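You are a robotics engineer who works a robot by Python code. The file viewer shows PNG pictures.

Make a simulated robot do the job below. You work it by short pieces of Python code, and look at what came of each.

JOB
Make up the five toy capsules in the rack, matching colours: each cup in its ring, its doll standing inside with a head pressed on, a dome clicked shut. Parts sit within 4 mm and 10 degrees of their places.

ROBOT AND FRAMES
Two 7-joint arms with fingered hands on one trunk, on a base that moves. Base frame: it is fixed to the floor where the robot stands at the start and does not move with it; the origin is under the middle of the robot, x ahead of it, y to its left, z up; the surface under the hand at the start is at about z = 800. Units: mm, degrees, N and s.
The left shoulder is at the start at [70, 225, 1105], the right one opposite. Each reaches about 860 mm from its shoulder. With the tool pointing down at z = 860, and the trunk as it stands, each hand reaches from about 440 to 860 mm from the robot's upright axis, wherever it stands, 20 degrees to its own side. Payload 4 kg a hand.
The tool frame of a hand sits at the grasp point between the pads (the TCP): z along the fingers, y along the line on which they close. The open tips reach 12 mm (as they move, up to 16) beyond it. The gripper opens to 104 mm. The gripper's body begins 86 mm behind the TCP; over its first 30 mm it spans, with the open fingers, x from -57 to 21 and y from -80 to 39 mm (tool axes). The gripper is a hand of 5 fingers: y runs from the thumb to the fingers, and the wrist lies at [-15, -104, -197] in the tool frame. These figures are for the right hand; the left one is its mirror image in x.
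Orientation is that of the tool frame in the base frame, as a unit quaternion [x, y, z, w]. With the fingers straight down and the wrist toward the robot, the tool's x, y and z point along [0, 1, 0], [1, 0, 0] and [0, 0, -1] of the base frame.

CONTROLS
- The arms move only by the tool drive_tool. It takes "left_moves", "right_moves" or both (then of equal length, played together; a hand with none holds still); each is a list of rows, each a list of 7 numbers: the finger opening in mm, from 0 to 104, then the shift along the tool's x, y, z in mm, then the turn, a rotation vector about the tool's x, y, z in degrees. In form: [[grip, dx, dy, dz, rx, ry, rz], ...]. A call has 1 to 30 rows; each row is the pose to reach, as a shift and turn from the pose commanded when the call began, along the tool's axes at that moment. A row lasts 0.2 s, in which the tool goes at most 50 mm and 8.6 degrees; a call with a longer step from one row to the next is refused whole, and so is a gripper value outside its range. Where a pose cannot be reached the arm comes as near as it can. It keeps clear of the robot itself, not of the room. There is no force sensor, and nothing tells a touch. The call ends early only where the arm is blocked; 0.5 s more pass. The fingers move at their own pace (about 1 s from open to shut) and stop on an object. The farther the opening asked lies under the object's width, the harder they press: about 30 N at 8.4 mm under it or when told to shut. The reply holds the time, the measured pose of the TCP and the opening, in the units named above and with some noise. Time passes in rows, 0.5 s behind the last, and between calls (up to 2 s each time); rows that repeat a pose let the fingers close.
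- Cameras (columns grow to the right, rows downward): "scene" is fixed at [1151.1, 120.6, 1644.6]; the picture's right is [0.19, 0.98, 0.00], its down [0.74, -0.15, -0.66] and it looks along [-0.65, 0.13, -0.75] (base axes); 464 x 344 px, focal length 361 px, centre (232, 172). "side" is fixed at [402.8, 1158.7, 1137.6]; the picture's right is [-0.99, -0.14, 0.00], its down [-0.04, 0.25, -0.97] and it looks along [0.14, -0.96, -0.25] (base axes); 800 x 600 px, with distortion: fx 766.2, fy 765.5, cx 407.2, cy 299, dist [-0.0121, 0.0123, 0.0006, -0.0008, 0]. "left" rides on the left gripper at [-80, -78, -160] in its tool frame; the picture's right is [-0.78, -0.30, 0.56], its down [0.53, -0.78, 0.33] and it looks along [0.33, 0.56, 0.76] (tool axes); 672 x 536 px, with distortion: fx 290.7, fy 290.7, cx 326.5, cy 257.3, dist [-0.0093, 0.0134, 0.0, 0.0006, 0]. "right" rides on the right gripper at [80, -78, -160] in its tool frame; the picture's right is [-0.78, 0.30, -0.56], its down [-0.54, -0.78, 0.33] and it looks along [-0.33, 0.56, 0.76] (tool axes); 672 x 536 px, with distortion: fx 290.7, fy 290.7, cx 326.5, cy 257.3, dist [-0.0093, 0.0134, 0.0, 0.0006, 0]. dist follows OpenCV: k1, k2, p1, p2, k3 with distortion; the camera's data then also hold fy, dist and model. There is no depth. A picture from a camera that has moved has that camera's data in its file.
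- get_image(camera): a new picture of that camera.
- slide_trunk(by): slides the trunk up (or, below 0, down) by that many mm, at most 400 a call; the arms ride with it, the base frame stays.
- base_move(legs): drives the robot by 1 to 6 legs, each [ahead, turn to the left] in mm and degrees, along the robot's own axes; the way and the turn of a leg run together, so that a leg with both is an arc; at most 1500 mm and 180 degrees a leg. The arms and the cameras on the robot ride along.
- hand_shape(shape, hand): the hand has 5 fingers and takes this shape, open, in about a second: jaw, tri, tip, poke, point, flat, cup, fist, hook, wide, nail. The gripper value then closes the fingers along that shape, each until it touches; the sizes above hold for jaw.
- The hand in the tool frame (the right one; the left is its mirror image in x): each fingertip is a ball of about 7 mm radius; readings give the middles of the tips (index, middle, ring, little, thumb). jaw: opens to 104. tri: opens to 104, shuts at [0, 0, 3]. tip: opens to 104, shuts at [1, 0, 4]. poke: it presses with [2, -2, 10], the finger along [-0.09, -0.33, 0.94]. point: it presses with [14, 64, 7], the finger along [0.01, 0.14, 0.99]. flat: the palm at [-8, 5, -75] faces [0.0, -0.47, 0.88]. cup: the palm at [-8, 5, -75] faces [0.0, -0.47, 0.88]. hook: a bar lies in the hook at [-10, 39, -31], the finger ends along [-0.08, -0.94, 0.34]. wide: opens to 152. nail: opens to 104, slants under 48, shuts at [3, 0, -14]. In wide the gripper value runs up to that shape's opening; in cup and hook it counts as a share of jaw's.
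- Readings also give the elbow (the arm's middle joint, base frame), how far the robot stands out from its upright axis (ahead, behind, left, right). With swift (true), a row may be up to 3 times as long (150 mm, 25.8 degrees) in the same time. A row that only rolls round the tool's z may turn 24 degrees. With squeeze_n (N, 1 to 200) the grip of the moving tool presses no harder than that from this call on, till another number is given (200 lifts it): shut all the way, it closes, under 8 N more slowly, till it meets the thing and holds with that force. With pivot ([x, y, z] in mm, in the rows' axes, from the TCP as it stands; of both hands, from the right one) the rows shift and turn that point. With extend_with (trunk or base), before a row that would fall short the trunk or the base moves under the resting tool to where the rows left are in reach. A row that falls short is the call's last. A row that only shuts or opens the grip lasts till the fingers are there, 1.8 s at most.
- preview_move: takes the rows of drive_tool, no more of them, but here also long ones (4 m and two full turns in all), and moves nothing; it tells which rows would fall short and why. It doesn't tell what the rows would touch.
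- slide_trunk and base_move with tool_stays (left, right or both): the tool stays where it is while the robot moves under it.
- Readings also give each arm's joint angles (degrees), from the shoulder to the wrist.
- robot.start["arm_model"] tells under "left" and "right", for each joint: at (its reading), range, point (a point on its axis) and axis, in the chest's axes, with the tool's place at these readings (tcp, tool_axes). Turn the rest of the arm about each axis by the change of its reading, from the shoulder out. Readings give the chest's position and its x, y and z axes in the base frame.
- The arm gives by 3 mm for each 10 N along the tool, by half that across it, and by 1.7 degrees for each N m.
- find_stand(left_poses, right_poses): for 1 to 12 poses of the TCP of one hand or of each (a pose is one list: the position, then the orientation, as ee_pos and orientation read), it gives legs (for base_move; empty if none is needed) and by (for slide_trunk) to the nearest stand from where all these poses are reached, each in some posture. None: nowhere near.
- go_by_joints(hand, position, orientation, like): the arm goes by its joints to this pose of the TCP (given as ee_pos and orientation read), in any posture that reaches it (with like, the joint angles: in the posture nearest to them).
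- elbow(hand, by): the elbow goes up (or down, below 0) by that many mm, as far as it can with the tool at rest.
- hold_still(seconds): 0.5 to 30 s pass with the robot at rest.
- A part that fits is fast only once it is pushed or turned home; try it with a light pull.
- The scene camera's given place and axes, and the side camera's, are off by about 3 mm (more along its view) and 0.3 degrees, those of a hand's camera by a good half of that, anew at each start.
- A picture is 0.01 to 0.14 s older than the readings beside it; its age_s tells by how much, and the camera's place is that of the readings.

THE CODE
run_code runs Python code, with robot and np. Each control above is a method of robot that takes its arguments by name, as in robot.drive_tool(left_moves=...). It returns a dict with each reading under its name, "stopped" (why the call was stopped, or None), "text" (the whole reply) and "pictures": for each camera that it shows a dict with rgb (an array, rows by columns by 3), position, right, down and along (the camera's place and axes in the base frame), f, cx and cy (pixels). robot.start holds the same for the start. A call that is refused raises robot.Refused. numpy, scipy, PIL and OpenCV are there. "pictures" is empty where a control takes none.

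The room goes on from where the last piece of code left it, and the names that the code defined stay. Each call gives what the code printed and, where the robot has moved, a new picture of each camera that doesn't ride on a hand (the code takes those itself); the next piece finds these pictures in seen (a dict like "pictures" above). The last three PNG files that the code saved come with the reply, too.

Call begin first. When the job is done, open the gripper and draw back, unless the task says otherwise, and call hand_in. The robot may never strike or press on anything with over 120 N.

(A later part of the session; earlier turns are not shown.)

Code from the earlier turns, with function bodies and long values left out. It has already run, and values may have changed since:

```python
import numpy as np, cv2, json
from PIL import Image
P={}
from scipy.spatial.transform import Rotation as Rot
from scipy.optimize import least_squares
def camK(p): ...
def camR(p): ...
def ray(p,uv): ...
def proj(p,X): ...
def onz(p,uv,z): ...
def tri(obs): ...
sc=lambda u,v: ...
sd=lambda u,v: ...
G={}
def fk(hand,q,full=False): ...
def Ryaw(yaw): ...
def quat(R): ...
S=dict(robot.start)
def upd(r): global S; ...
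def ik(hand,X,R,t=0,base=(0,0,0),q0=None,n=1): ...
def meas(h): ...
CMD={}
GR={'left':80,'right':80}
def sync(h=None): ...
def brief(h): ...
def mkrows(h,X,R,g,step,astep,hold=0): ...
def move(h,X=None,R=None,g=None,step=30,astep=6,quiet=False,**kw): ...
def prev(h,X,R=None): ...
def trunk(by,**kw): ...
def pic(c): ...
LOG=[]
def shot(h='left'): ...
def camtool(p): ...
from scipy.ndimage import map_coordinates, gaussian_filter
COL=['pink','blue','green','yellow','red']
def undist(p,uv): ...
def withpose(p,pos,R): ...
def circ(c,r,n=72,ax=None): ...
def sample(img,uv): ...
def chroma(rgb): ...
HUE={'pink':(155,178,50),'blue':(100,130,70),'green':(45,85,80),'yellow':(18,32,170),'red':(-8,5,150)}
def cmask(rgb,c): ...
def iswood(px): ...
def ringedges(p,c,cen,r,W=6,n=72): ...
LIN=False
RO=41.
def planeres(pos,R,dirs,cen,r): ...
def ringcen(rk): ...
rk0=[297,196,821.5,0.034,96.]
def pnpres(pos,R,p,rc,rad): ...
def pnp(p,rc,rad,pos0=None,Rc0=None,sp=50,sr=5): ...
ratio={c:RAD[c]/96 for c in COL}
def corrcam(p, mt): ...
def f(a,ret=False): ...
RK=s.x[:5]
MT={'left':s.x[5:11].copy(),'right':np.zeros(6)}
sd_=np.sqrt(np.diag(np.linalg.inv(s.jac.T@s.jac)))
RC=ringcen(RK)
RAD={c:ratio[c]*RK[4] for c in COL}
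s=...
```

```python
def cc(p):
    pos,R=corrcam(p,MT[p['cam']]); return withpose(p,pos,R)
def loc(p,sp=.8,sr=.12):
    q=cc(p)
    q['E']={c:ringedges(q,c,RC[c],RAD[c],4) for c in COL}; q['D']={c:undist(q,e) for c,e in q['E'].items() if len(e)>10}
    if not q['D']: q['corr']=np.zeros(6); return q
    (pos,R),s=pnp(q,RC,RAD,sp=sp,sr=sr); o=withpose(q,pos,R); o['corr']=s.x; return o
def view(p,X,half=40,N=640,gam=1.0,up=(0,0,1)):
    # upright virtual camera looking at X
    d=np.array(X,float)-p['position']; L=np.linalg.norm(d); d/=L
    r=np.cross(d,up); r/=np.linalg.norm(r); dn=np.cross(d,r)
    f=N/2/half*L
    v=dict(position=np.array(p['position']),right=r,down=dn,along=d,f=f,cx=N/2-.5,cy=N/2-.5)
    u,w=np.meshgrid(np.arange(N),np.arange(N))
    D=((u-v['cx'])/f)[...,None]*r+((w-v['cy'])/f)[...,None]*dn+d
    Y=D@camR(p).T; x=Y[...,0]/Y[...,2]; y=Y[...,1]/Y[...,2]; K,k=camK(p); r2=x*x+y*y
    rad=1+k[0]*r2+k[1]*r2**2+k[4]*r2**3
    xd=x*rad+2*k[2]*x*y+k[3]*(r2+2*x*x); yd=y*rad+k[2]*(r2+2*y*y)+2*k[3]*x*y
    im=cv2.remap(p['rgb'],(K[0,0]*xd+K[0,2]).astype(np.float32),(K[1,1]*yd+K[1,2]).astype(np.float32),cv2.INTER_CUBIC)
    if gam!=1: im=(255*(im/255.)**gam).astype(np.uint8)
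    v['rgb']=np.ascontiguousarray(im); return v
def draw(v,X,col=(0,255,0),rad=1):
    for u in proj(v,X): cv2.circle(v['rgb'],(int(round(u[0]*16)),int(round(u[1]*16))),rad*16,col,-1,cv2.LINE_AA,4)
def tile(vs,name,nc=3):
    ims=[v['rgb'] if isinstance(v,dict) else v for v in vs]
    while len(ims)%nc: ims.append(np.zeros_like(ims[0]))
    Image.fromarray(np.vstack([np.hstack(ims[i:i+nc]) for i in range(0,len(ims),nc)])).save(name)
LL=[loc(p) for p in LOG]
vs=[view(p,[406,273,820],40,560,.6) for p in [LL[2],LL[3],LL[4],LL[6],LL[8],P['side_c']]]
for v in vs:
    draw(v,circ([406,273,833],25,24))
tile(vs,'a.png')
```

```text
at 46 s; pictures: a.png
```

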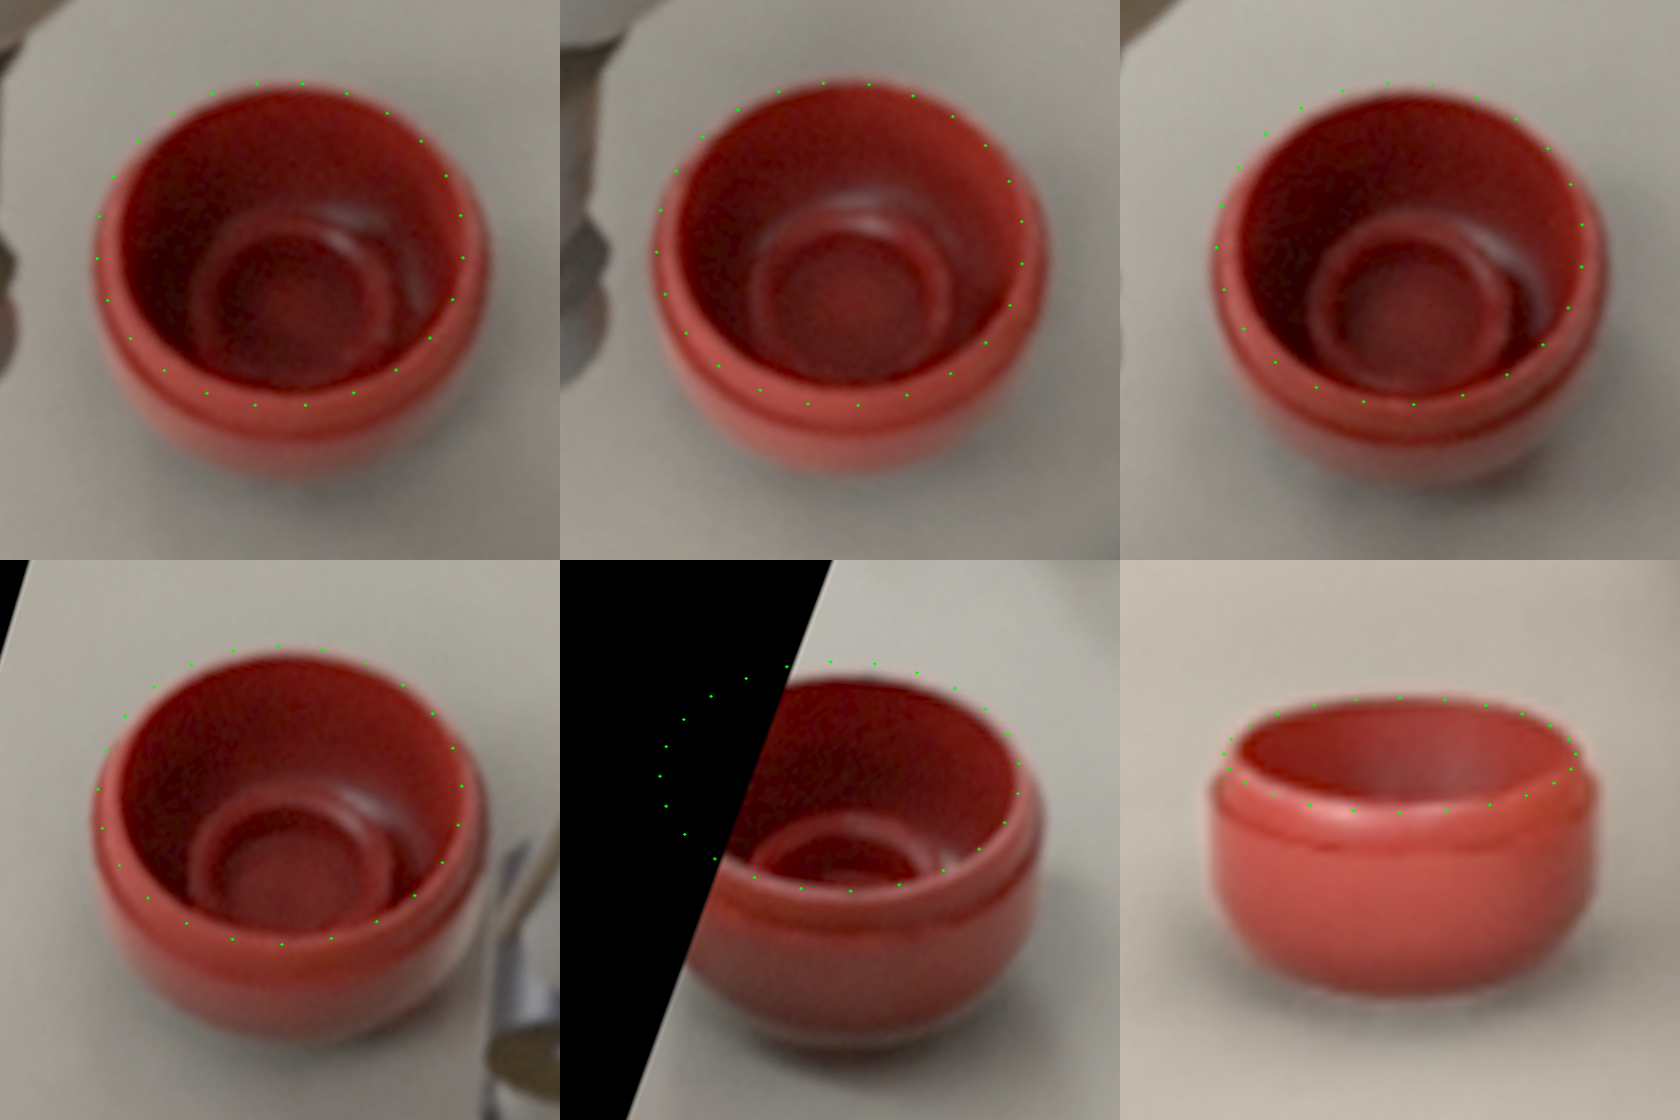

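```python
from scipy.spatial import ConvexHull
def axmat(t):
    return Rot.from_rotvec([-t[1],t[0],0],degrees=True).as_matrix()   # tilt of the axis toward +x (t0), +y (t1)
def sil(p,c,prof,A=None,n=90):
    A=np.eye(3) if A is None else A
    pts=np.vstack([circ([0,0,z],max(r,1e-3),120) for r,z in prof]); zz=pts[:,2]
    uv=proj(p,pts@A.T+c); h=ConvexHull(uv); v=uv[h.vertices]; v=np.vstack([v,v[:1]]); z=np.r_[zz[h.vertices],zz[h.vertices[0]]]
    L=np.r_[0,np.cumsum(np.linalg.norm(np.diff(v,axis=0),axis=1))]; s=np.linspace(0,L[-1],n,endpoint=False)
    q=np.c_[np.interp(s,L,v[:,0]),np.interp(s,L,v[:,1])]
    t=np.roll(q,-1,0)-np.roll(q,1,0); nn=np.c_[t[:,1],-t[:,0]]; nn/=np.linalg.norm(nn,axis=1)[:,None]
    nn*=np.sign(((q-q.mean(0))*nn).sum(1))[:,None]
    return q,nn,np.interp(s,L,z)
def sorres(p,D,c,prof,A=None):
    # signed distance (mm) of rays to a surface of revolution
    A=np.eye(3) if A is None else A
    o=(p['position']-c)@A; v=(D@camR(p))@A; v=v/np.linalg.norm(v,axis=1)[:,None]
    prof=np.array(prof); t=(prof[:,1][None]-o[2])/v[:,2:3]
    X=o[None,None,:2]+t[...,None]*v[:,None,:2]; rr=np.linalg.norm(X,axis=2)+1e-9
    g=np.sqrt(1+((X*v[:,None,:2]).sum(2)/rr/v[:,2:3])**2)
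    return ((rr-prof[:,0][None])/g).min(1)
def dense(prof,ds=.7):
    prof=np.array(prof,float); out=[]
    for a,b in zip(prof[:-1],prof[1:]):
        n=8; out+=[a+(b-a)*i/n for i in range(n)]
    return np.array(out+[prof[-1]])
def hsv1(px): return cv2.cvtColor(np.clip(px,0,255).astype(np.uint8).reshape(1,-1,3),cv2.COLOR_RGB2HSV)[0].astype(int)
HUE2={'pink':(150,180,45),'blue':(100,130,70),'green':(45,90,70),'yellow':(16,32,130),'red':(-10,7,110)}
def iscol(px,c):
    h=hsv1(px); a,b,s=HUE2[c]; H=h[:,0]
    return (((H>=a)&(H<=b)) if a>=0 else ((H>=180+a)|(H<=b)))&(h[:,1]>s)&(h[:,2]>15)
def istable(px):
    h=hsv1(px); return (h[:,1]<75)&(h[:,2]>75)
def findedges(p,uv,nn,inside,outside,W=4,mode='chroma',d=2.):
    img=p['rgb'].astype(float); H,Wd=img.shape[:2]; out=[]; idx=[]
    s=np.arange(-W-d,W+d+.01,.25); m=int(d/.25)
    for i,(u,v) in enumerate(zip(uv,nn)):
        if not(W+3<u[0]<Wd-W-3 and W+3<u[1]<H-W-3): continue
        pr=sample(img,u+s[:,None]*v)
        ok=inside(pr[:-2*m])&outside(pr[2*m:])
        if not ok.any(): continue
        a,b=pr[m-3:len(pr)-m-3],pr[m+3:len(pr)-m+3]
        if mode=='chroma':
            o=pr[2*m:]; o=o/np.linalg.norm(o+1e-6,axis=1)[:,None]; dd=a-b; g=np.linalg.norm(dd-(dd*o).sum(1)[:,None]*o,axis=1)
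        else: g=np.linalg.norm(a-b,axis=1)
        g2=np.where(ok,g,0)*np.exp(-(s[m:-m]/(1.5*W))**2); k=np.argmax(g2)
        if k<2 or k>len(g)-3 or g[k]<4: continue
        lo,hi=max(0,k-4),min(len(g),k+5); w=np.clip(g[lo:hi]-.6*g[k],0,None)
        out.append(u+v*((w*s[m:-m][lo:hi]).sum()/w.sum())); idx.append(i)
    return np.array(out).reshape(-1,2),np.array(idx,int)
def cupprof(R=27.7,zs=25.,rl=25.3,zt=31.,rb=15.,zc=14.):
    a=np.linspace(0,np.pi/2,7)
    return np.vstack([np.c_[rb+(R-rb)*np.sin(a),zc*(1-np.cos(a))],[[R,zs],[rl,zs+.01],[rl,zt]]])
ZT=802.
views=[LL[i] for i in [0,1,2,3,4,6,10]]+[P['side_c']]
c0=np.array([407,273,ZT]); pa=np.array([27.7,25,25.3,31,15,14.])
for it in range(2):
    EE=[]
    for p in views:
        uv,nn,_=sil(p,c0,cupprof(*pa)); e,_=findedges(p,uv,nn,lambda x:iscol(x,'red'),istable,3); EE.append(e)
    DD=[undist(p,e) for p,e in zip(views,EE)]
    s=least_squares(lambda a:np.concatenate([sorres(p,D,np.r_[a[:2],ZT],dense(cupprof(*a[2:]))) for p,D in zip(views,DD)]),np.r_[c0[:2],pa],loss='soft_l1',f_scale=.3)
    c0=np.r_[s.x[:2],ZT]; pa=s.x[2:]; print(s.x,s.fun.std(),[len(e) for e in EE])
def drawuv(v,p,uv,col=(0,0,255)):
    if len(uv): draw(v,np.array([ray(p,u)[0]+200*ray(p,u)[1] for u in uv]),col,2)
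def showfit(p,c,prof,e=None,A=None,half=40,N=560,gam=.7):
    v=view(p,np.array(c)+[0,0,np.mean(np.array(prof)[:,1])],half,N,gam)
    if e is not None: drawuv(v,p,e)
    q,_,_=sil(v,c,prof,A,120); cv2.polylines(v['rgb'],[np.round(q*16).astype(np.int32)],True,(0,255,0),1,cv2.LINE_AA,4)
    return v
tile([showfit(views[i],c0,cupprof(*pa),EE[i]) for i in [0,2,3,4,6,7]],'a.png')
```

```text
[405.53 271.91  27.41  25.96  25.02  30.65  14.97  13.54] 0.29137272817903415 [63, 60, 63, 73, 64, 62, 66, 90]
[405.38 271.77  27.36  26.16  24.83  30.69  15.22  13.34] 0.3065973118263228 [62, 60, 62, 73, 63, 64, 66, 90]
at 46 s; pictures: a.png
```

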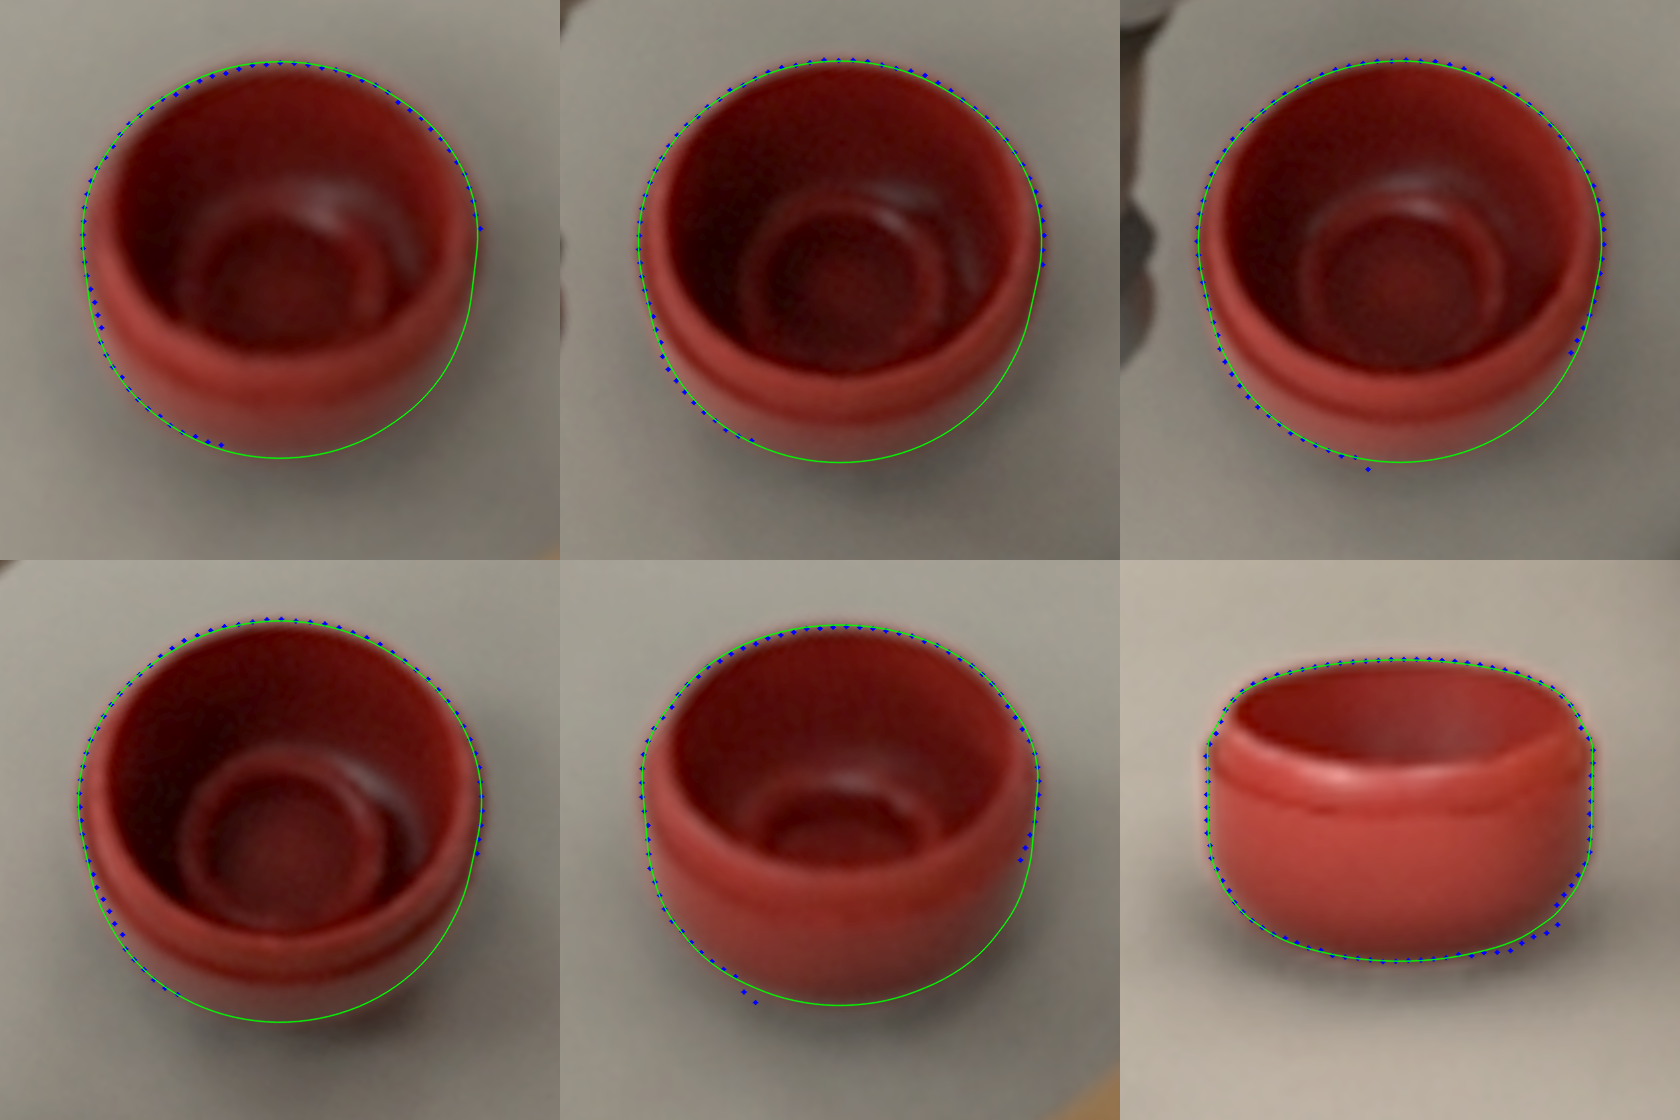

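```python
np.set_printoptions(precision=1)
CP=cupprof(*pa)
trk=move('left',[405,272,880],Ryaw(-60),g=75)
a=loc(shot()); print(a['corr'])
def sidepic():
    p=pic('side'); return withpose(p,P['side_c']['position'],camR(P['side_c']))
sp=sidepic()
X,R=meas('left'); T=np.array(S['left_fingertips'])@R.T+X
v1=view(sp,[405,272,860],60,700,.7)
def ball(v,c,r=7,col=(0,255,0)):
    u=proj(v,c)[0]; rr=v['f']*r/np.linalg.norm(c-v['position']); cv2.circle(v['rgb'],tuple(np.round(u*16).astype(int)),int(rr*16),col,1,cv2.LINE_AA,4)
for i in(0,1,4): ball(v1,T[i])
v2=view(a,X,60,700,.7)
for i in(0,1,4): ball(v2,T[i])
v3=view(sp,[290,410,815],60,700,.7); v4=view(LL[1],RC['yellow'],45,700,.7)
for v,c in((v3,'red'),(v4,'yellow')):
    draw(v,circ(RC[c],30,36)); draw(v,circ(RC[c]-[0,0,1.5],28.5,36),(255,0,0)); draw(v,circ(RC[c]-[0,0,15],28.5,36),(0,0,255))
tile([v1,v2,v3,v4],'a.png',2)
cz=lambda u,v:((u+.5)/6-.5+540,(v+.5)/6-.5+370)
for top,bot in [((213,362),(208,477)),((865,381),(858,508))]:
    A=onz(P['side_c'],cz(*top),RK[2]); o,d=ray(P['side_c'],cz(*bot)); t=np.linalg.norm(A[:2]-o[:2])/np.linalg.norm(d[:2]); print(A,o+t*d)
o,d=ray(P['side_c'],cz(790,462)); A=onz(P['side_c'],cz(795,378),RK[2]);t=np.linalg.norm(A[:2]-o[:2])/np.linalg.norm(d[:2]); print(A,o+t*d)
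```

```text
left pos [406.  271.8 880.7] err [ 1.  -0.2  0.7] rot [-0.1 -0.1  0. ] w 74.3 q [ -4.  49. -10. 110.  71. -63. -44.] chest [-0.2, -0.7, 1305.9] t 48.1
[-0.8  1.5 -0.7  0.1 -0.1  0. ]
[341.5 445.6 823.5] [341.2 445.6 802.9]
[237.  438.3 823.5] [236.1 438.5 801.1]
[248.  438.6 823.5] [247.6 438.7 808.6]
at 48 s; pictures: scene, side, a.png
```

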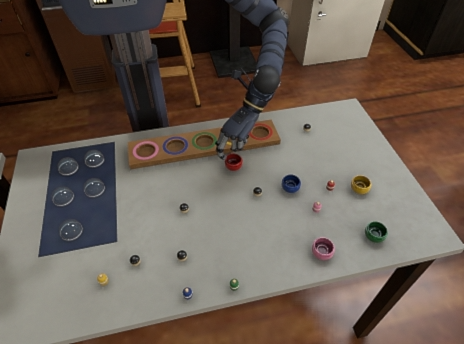

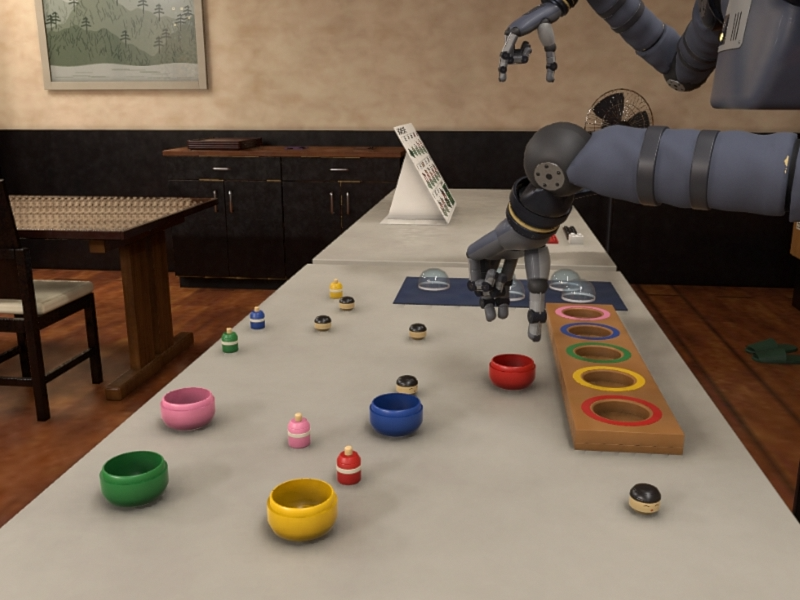

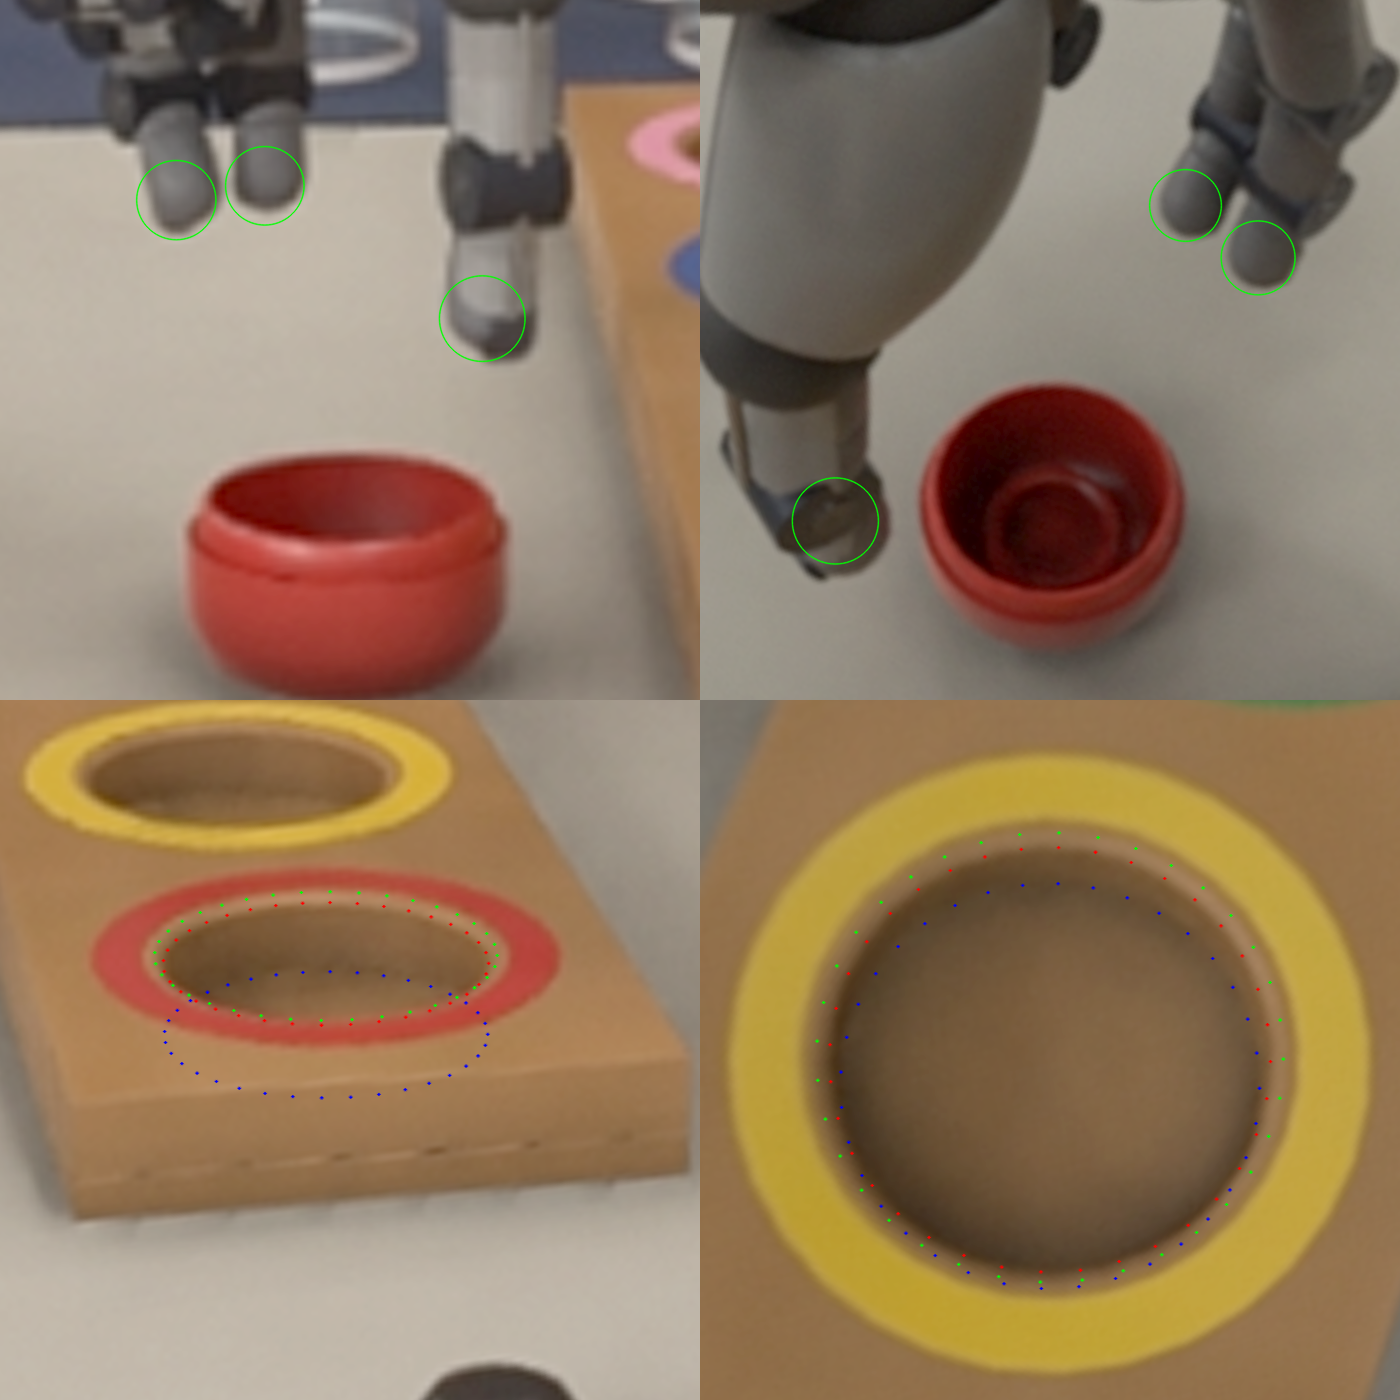

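```python
def istable(px):
    h=hsv1(px); return (h[:,1]<75)&(h[:,2]>55)
def fitobj(p,prof,c0,ins,outs=istable,free='xy',A=None,Ws=(7,3,2),mode='chroma',keep=None,n=90):
    c=np.array(c0,float); dp=dense(prof)
    for W in Ws:
        uv,nn,zz=sil(p,c,prof,A,n)
        if keep is not None:
            k=keep(uv,nn,zz); uv,nn=uv[k],nn[k]
        e,_=findedges(p,uv,nn,ins,outs,W,mode)
        if len(e)<8: raise RuntimeError('few edges %d'%len(e))
        D=undist(p,e); m=len(free)
        un=lambda a:np.r_[a,c[m:]]
        s=least_squares(lambda a:sorres(p,D,un(a),dp,A),c[:m],loss='cauchy' if W<4 else 'soft_l1',f_scale=.4,diff_step=1e-5)
        c=un(s.x)
    return c,e,float(np.median(abs(s.fun)))
def goto(h,X,R=None,tol=.8,n=3,step=30,**kw):
    X=np.array(X,float)
    move(h,X,R,step=step,quiet=True,**kw)
    for i in range(n):
        e=meas(h)[0]-X
        if np.linalg.norm(e)<tol: break
        move(h,CMD[h][0]-.8*e,quiet=True)
    print(h,'at',meas(h)[0],'want',X,'cmd-want',CMD[h][0]-X,'n',i,'q',np.round(S[h+'_joint angles']))
def intool(p,c): X,R=p['ee']; return R.T@(c-X)
a=cc(LOG[-1]); c,e,res=fitobj(a,CP,c0,lambda x:iscol(x,'red')); print(c,res)
R=CMD['left'][1]
goto('left',np.r_[(c-R@[0,1.3,0])[:2],850],step=15)
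a=cc(shot()); c,e,res=fitobj(a,CP,c,lambda x:iscol(x,'red')); print(c,res,intool(a,c))
goto('left',np.r_[(c-R@[0,1.3,0])[:2],ZT+22.5+3.5],step=10)
a=cc(shot()); c,e,res=fitobj(a,CP,c,lambda x:iscol(x,'red')); print(c,res,intool(a,c))
tile([showfit(a,c,CP,e,half=60,N=600),showfit(sidepic(),c,CP,half=60,N=600)],'a.png',2)
```

```text
[406.3 269.9 802. ] 0.18419022727592357
left at [405.4 271.2 850.4] want [405.7 271.  850. ] cmd-want [ 0.8  0.  -1. ] n 1 q [ -5.  47. -12. 106.  70. -60. -48.]
[404.1 271.3 802. ] 0.1455623081625791 [-1.3 -0.9 48.4]
left at [402.9 272.2 826.3] want [403.4 272.4 828. ] cmd-want [ 0.3 -0.1 -0.6] n 2 q [ -5.  45. -14. 103.  70. -58. -51.]
[404.4 271.4 802. ] 0.12829847469386288 [ 0.8  1.3 24.3]
at 52 s; pictures: scene, side, a.png
```

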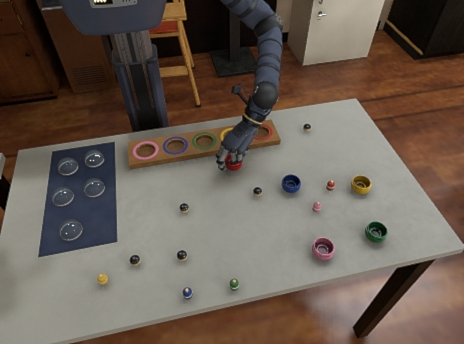

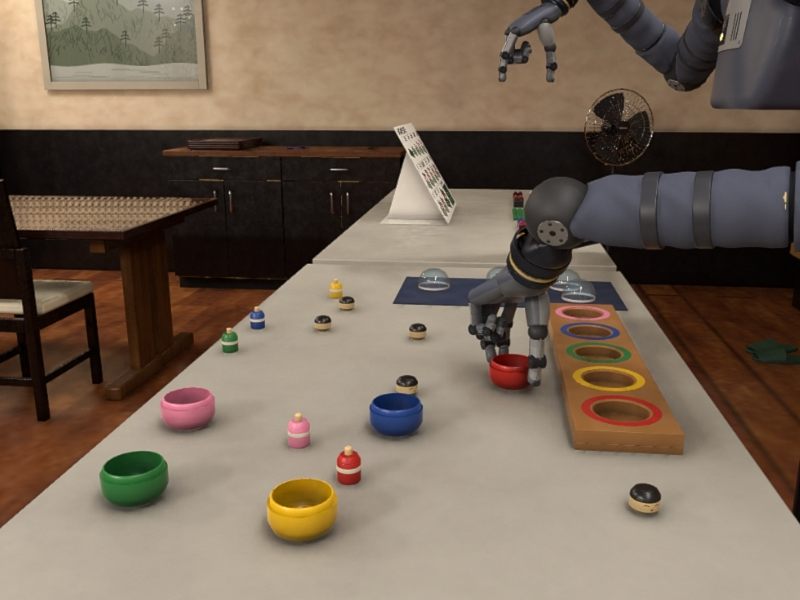

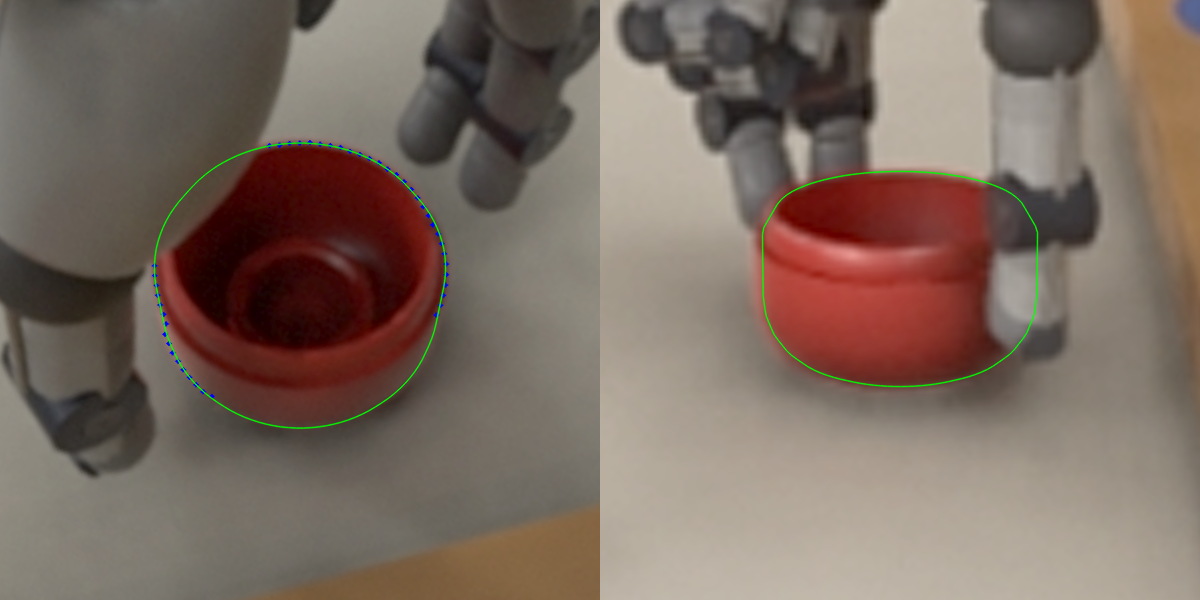

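```python
for i in range(3):
    upd(robot.hold_still(seconds=.5)); print(S['left_ee_pos'],S['left_joint angles'],S['chest position'])
def grip(h,g,n=None,rep=2):
    kw={} if n is None else {'squeeze_n':n}
    r=upd(robot.drive_tool(**{h+'_moves':[[g,0,0,0,0,0,0]]*rep},**kw)); GR[h]=g
    print('grip',g,'w',S[h+'_width'],'tips',[S[h+'_fingertips'][i] for i in(0,1,4)],S[h+'_ee_pos']); return r
grip('left',62,7)
r=grip('left',0,7,4); print(r['text'])
a=cc(shot()); c,e,res=fitobj(a,CP,c,lambda x:iscol(x,'red')); print(c,res,intool(a,c)); ht=intool(a,c)
v=[showfit(a,c,CP,e,half=60,N=600)]
move('left',CMD['left'][0]+[0,0,45],step=10)
a=cc(shot()); X,R=a['ee']; c,e,res=fitobj(a,CP,X+R@ht,lambda x:iscol(x,'red')); print(c,res,intool(a,c))
tile(v+[showfit(a,c,CP,e,half=60,N=600),showfit(sidepic(),c,CP,half=60,N=600)],'a.png',3)
```

```text
[403.1, 272.4, 826.4] [-5.2, 45.2, -13.5, 102.8, 69.8, -58.4, -50.7] [-0.1, -0.7, 1305.9]
[403.1, 272.4, 826.4] [-5.2, 45.2, -13.5, 102.8, 69.8, -58.4, -50.7] [-0.1, -0.7, 1305.9]
[403.0, 272.4, 826.4] [-5.2, 45.2, -13.5, 102.8, 69.8, -58.4, -50.7] [-0.1, -0.7, 1305.9]
grip 62 w 61.8 tips [[-9.2, 38.0, 3.8], [9.4, 37.9, 4.7], [-0.5, -38.6, 3.1]] [403.0, 272.3, 826.4]
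grip 0 w 49.7 tips [[-9.5, 30.7, 3.5], [9.2, 31.3, 3.8], [-0.4, -34.0, 2.5]] [403.0, 272.4, 826.3]
time_s: 56.4
left_ee_pos: [403.0, 272.4, 826.3]
left_orientation: [0.966, 0.258, 0.002, 0.001]
left_width: 49.7
left_shape: tri
left_fingertips: [[-9.5, 30.7, 3.5], [9.2, 31.3, 3.8], [24.8, -6.9, -63.1], [36.1, -8.8, -68.6], [-0.4, -34.0, 2.5]]
left_joint angles: [-5.2, 45.2, -13.5, 102.8, 69.8, -58.3, -50.7]
left_elbow: [68.7, 458.4, 1067.6]
right_ee_pos: [400.6, -380.1, 1179.6]
right_orientation: [0.574, 0.819, 0.0, 0.002]
right_width: 77.7
right_shape: tip
right_fingertips: [[-0.2, 46.9, 3.9], [-9.0, -4.2, -48.0], [-25.3, -7.1, -55.7], [-37.4, -9.5, -61.8], [-0.4, -48.1, 2.9]]
right_joint angles: [-6.3, 70.0, 35.5, 127.2, 84.1, -87.8, 8.1]
right_elbow: [74.7, -536.9, 1200.5]
left joints allow a turn about the tool's z of: [160.0, -100.0]
trunk travel left (down, up): [-800.0, 140.0]
robot x, y, heading: [2.0, 0.8, -0.0]
stands out: [469.0, 270.0, 534.0, 613.0]
chest position: [-0.1, -0.7, 1305.9]
chest axes: [[1.0, 0.0, -0.0001], [0.0, 1.0, 0.0], [0.0001, 0.0, 1.0]]
[403.8 273.2 802. ] 0.13856875004121405 [ 1.1 -0.4 24.3]
left pos [403.6 271.2 874.9] err [-0.1 -1.2  2.5] rot [-0.1 -0.3 -0.1] w 49.7 q [ -6.  48. -10. 110.  71. -62. -45.] chest [-0.1, -0.7, 1305.5] t 57.9
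[402.2 273.3 850.6] 0.22047047390485722 [-0.2 -2.6 24.3]
at 58 s; pictures: scene, side, a.png
```

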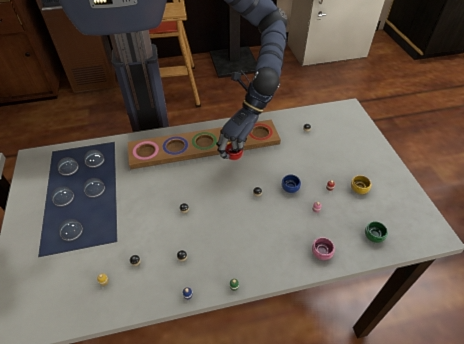

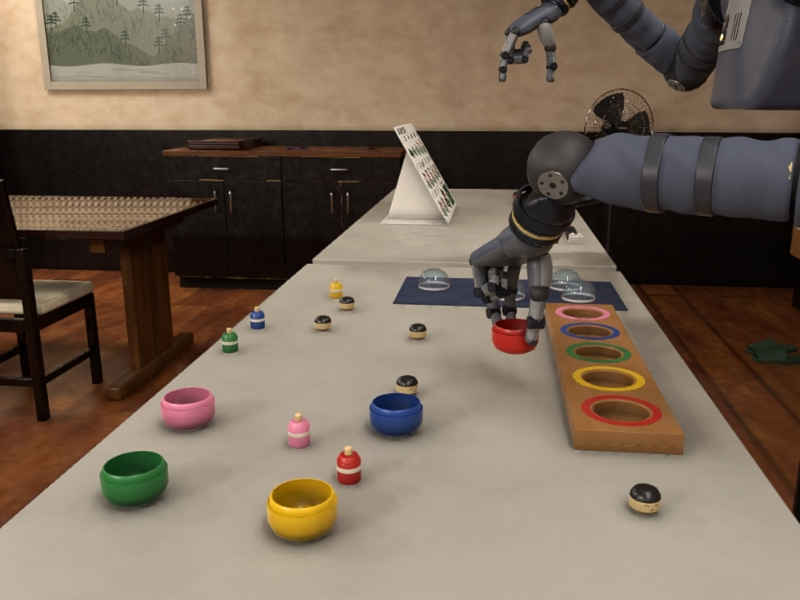

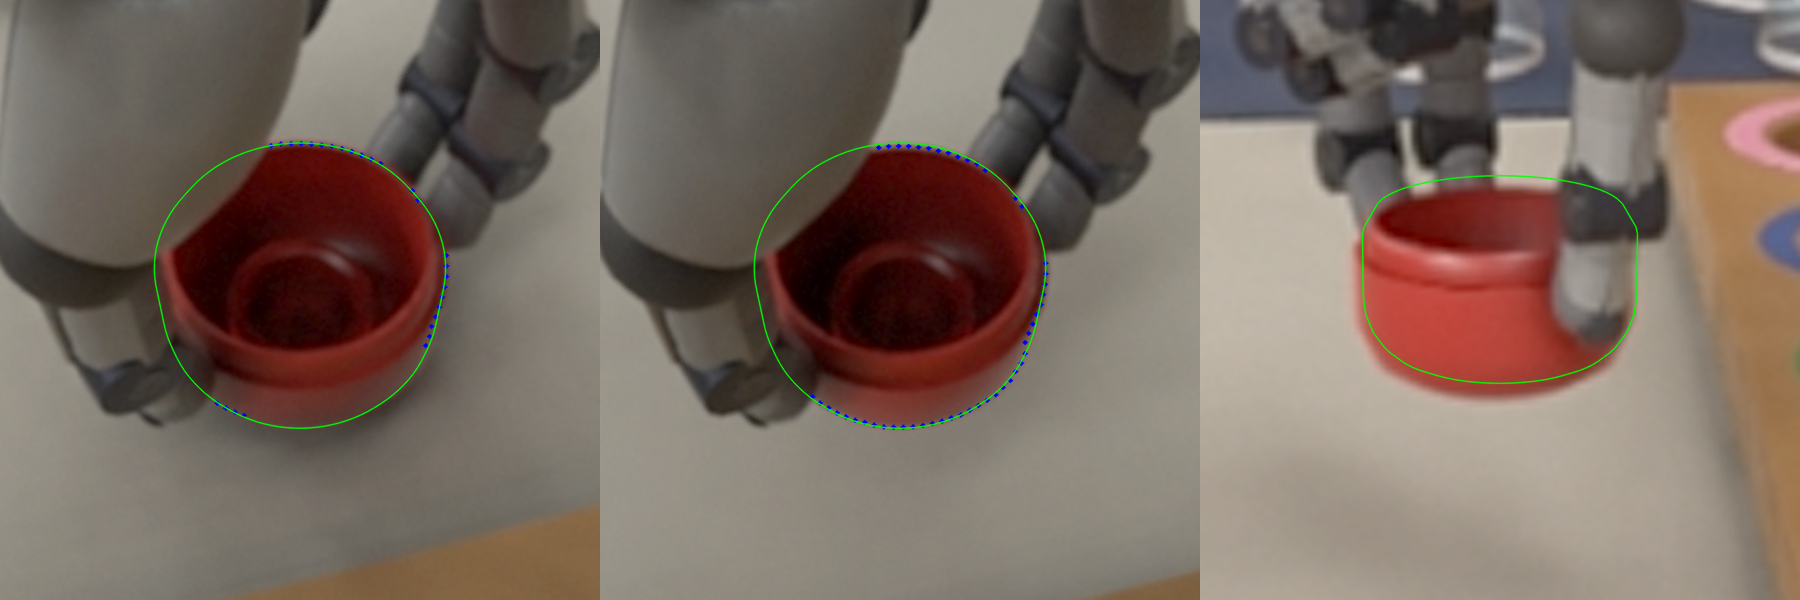

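```python
for p in LOG[-2:]:
    X,R=p['ee']; print(p['tips'][[0,1,4]].ravel(),R.T@(p['position']-X))
upd(robot.hold_still(seconds=1))
a=cc(shot()); print(a['tips'][[0,1,4]].ravel(),S['left_ee_pos'])
X,R=a['ee']; c,e,res=fitobj(a,CP,X+R@ht,lambda x:iscol(x,'red')); print(c,res,intool(a,c))
c3,e,res=fitobj(a,CP,c,lambda x:iscol(x,'red'),free='xyz'); print(c3,res,intool(a,c3))
ims=[cv2.resize(p['rgb'][230:410,260:440],(720,720),interpolation=cv2.INTER_CUBIC) for p in LOG[-3:]]
for im in ims:
    for k in range(0,720,80): im[k,::4]=[0,255,0]; im[::4,k]=[0,255,0]
tile(ims,'a.png',3)
```

```text
[ -9.5  30.7   3.5   9.2  31.3   3.8  -0.4 -34.    2.5] [ -80.6  -76.9 -161. ]
[ -9.5  30.7   3.5   9.2  31.3   3.8  -0.4 -34.    2.5] [ -81.7  -77.8 -158.9]
[ -8.1  30.7   3.6   9.2  31.3   3.8  -1.3 -33.6   2.1] [403.7, 271.3, 874.8]
[402.1 273.4 850.5] 0.21329986579378732 [-0.4 -2.7 24.3]
[403.7 272.6 847.3] 0.0628479822005844 [ 0.5 -1.2 27.5]
at 59 s; pictures: scene, side
```

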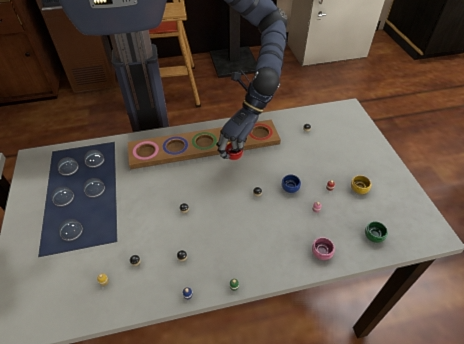

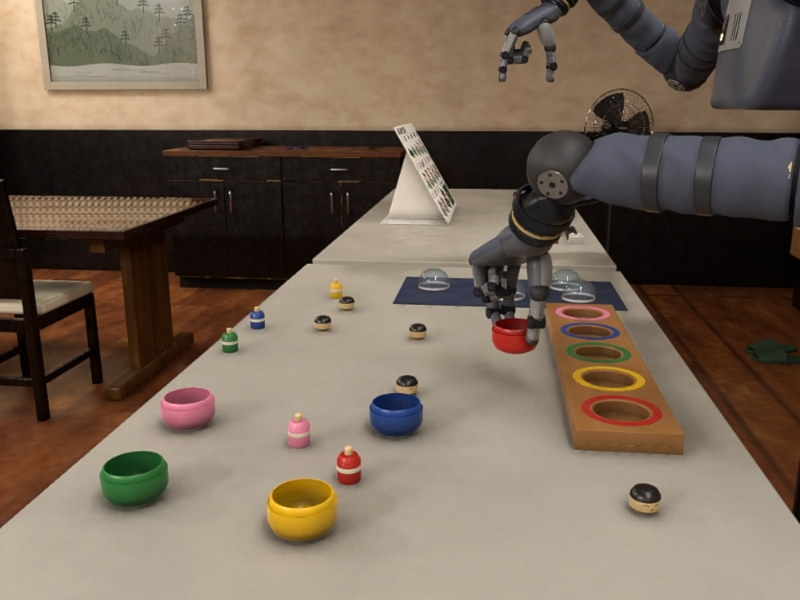

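```python
TC={}
def mkTC(h):
    ps=[p for p in LOG if p['cam']==h]
    t=np.mean([p['ee'][1].T@(cc(p)['position']-p['ee'][0]) for p in ps],0)
    M=Rot.from_matrix([camR(cc(p))@p['ee'][1] for p in ps]).mean().as_matrix()
    TC[h]=(t,M); print(t,np.std([p['ee'][1].T@(cc(p)['position']-p['ee'][0]) for p in ps],0))
mkTC('left')
def attool(p,X,R):
    t,M=TC[p['cam']]; q=withpose(p,X+R@t,M@R.T); q['tool']=(X,R); return q
def toolof(q):
    t,M=TC[q['cam']]; R=camR(q).T@M; return q['position']-R@t,R
def fused(p):
    X1,R1=toolof(cc(p)); X2,R2=p['ee']
    return attool(p,(X1+X2)/2,Rot.from_matrix([R1,R2]).mean().as_matrix())
def loc(p,sp=1.,sr=.12):
    q=fused(p); q0=q
    for W in (5,3):
        E={c:ringedges(q,c,RC[c],RAD[c],W) for c in COL}; q0['E']=E; q0['D']={c:undist(q,e) for c,e in E.items() if len(e)>10}
        if not q0['D']: q['corr']=np.zeros(6); return q
        (pos,R),s=pnp(q0,RC,RAD,sp=sp,sr=sr); q=withpose(q0,pos,R)
    q['corr']=s.x; q['tool']=toolof(q); return q
def intool(p,c): X,R=p['tool']; return R.T@(c-X)
red=lambda x:iscol(x,'red')
for p in LOG[-3:]:
    a=fused(p); X,R=a['tool']
    c,e,res=fitobj(a,CP,X+R@[0,-1,26],red); c3,e,res3=fitobj(a,CP,c,red,free='xyz'); print(X,loc(p)['tool'][0],intool(a,c),intool(a,c3),c3,res,res3)
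ht=intool(a,c3)
move('left',[350,340,885],Ryaw(-70),quiet=True)
R=CMD['left'][1]
move('left',RC['red']+[0,0,15]-R@ht)
a=loc(shot()); X,R=a['tool']; print(X,a['corr'],{k:len(v) for k,v in a['E'].items()})
notcol=lambda c:(lambda x:~iscol(x,c))
c,e,res=fitobj(a,CP,X+R@ht,red,notcol('red'),Ws=(2,)); print(c,c-RC['red'],res,intool(a,c))
tile([showfit(a,c,CP,e,half=60,N=600),showfit(sidepic(),c,CP,half=60,N=600)],'a.png',2)
```

```text
[ -80.9  -75.6 -160.5] [0.9 0.9 1. ]
[403.2 272.3 826.5] [403.6 272.5 827.4] [ 1.4  0.  26. ] [ 0.9 -0.5 25.2] [403.9 273.2 801.4] 0.17761797846051985 0.15900918367403133
[403.2 271.5 874.1] [402.6 271.8 873.6] [ 1.3 -0.1 26. ] [ 1.2 -0.3 25.6] [404.1 272.3 848.5] 0.13361298660384135 0.12804487512491905
[403.3 271.6 874. ] [402.8 271.9 873.6] [ 1.  -0.2 26. ] [ 0.9 -0.4 25.7] [404.  272.3 848.3] 0.07583865145754312 0.05453007462472692
left pos [293.4 386.2 864.9] err [3.5 0.2 0.7] rot [-0.1 -0.2  0. ] w 49.2 q [-38.  56.  17. 108.  94. -63. -78.] chest [-0.1, 0.3, 1304.5] t 61.0
[292.1 387.  864.6] [-0.6 -0.   0.2  0.   0.1  0. ] {'pink': 65, 'blue': 72, 'green': 71, 'yellow': 63, 'red': 42}
[293.2 387.6 838.9] [ 2.5  1.  15.4] 0.27267142632043834 [ 1.2 -0.2 25.7]
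at 61 s; pictures: scene, side, a.png
```

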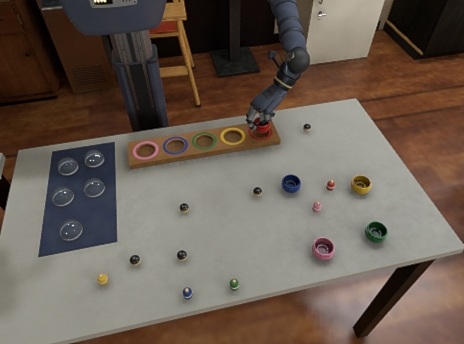

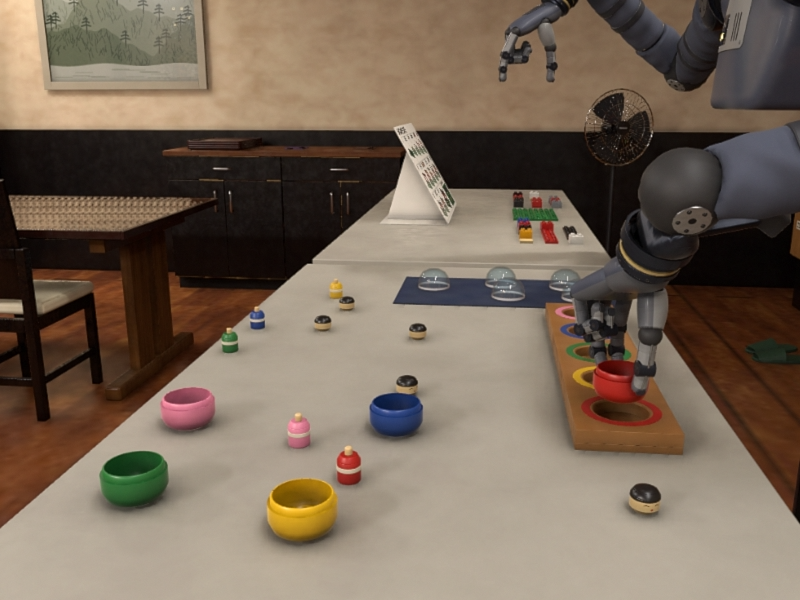

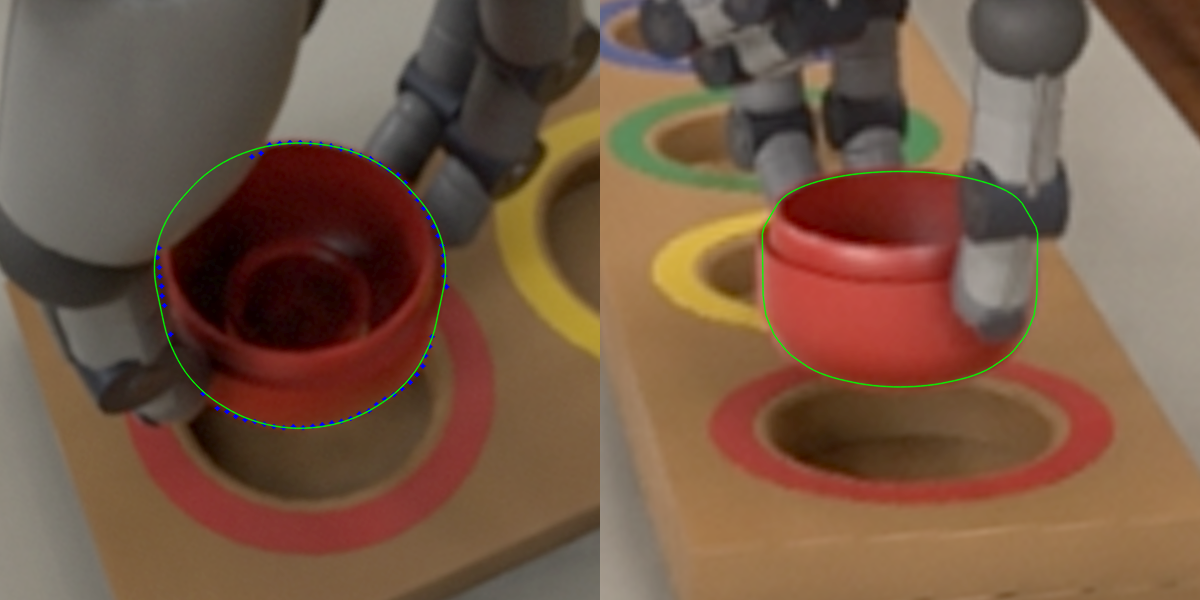

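```python
def servo(h,ht,tgt,tol=.5,n=5,step=6,gain=.9,ztol=.8,verbose=True):
    tgt=np.array(tgt,float)
    for i in range(n+1):
        a=loc(shot(h)); X,R=a['tool']; e=X+R@ht-tgt
        if verbose: print('  servo',i,'err',e,'corr',a['corr'][:3])
        if (np.linalg.norm(e[:2])<tol and abs(e[2])<ztol) or i==n: return a
        move(h,CMD[h][0]-e*np.array([gain,gain,1.]),step=step,quiet=True)
ZF=RK[2]-15
ht=np.array([1.,-.3,25.6])
a=servo('left',ht,np.r_[RC['red'][:2],ZF+14],tol=.7)
a=servo('left',ht,np.r_[RC['red'][:2],ZF+6],tol=.7)
a=servo('left',ht,np.r_[RC['red'][:2],ZF+1],tol=.7,n=2)
X,R=a['tool']; c=X+R@ht
tile([showfit(a,c,CP,half=60,N=600),showfit(sidepic(),c,CP,half=60,N=600)],'a.png',2)
```

```text
servo 0 err [ 2.3  1.  16.6] corr [-0.5 -0.   0.3]
  servo 1 err [-1.5 -0.6  1.1] corr [-0.1  1.1  1.4]
  servo 2 err [-1.   0.5 -0.1] corr [0.3 0.6 0.2]
  servo 3 err [-0.2 -0.7 -0.4] corr [0.4 0.7 0.9]
  servo 4 err [0.4 0.1 0.6] corr [-0.1 -0.2  0.4]
  servo 0 err [0.4 0.1 8.5] corr [-0.1 -0.2  0.3]
  servo 1 err [-1.4 -0.3 -0.7] corr [-0.   1.3 -0.1]
  servo 2 err [-0.  -0.4  0.2] corr [ 0.2  1.  -0.3]
  servo 0 err [ 0.  -0.5  5.2] corr [ 0.2  1.  -0.4]
  servo 1 err [0.5 0.9 0.4] corr [-0.2  0.2  0.4]
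  servo 2 err [0.4 0.9 0.4] corr [-0.2  0.3  0.6]
at 66 s; pictures: scene, side, a.png
```

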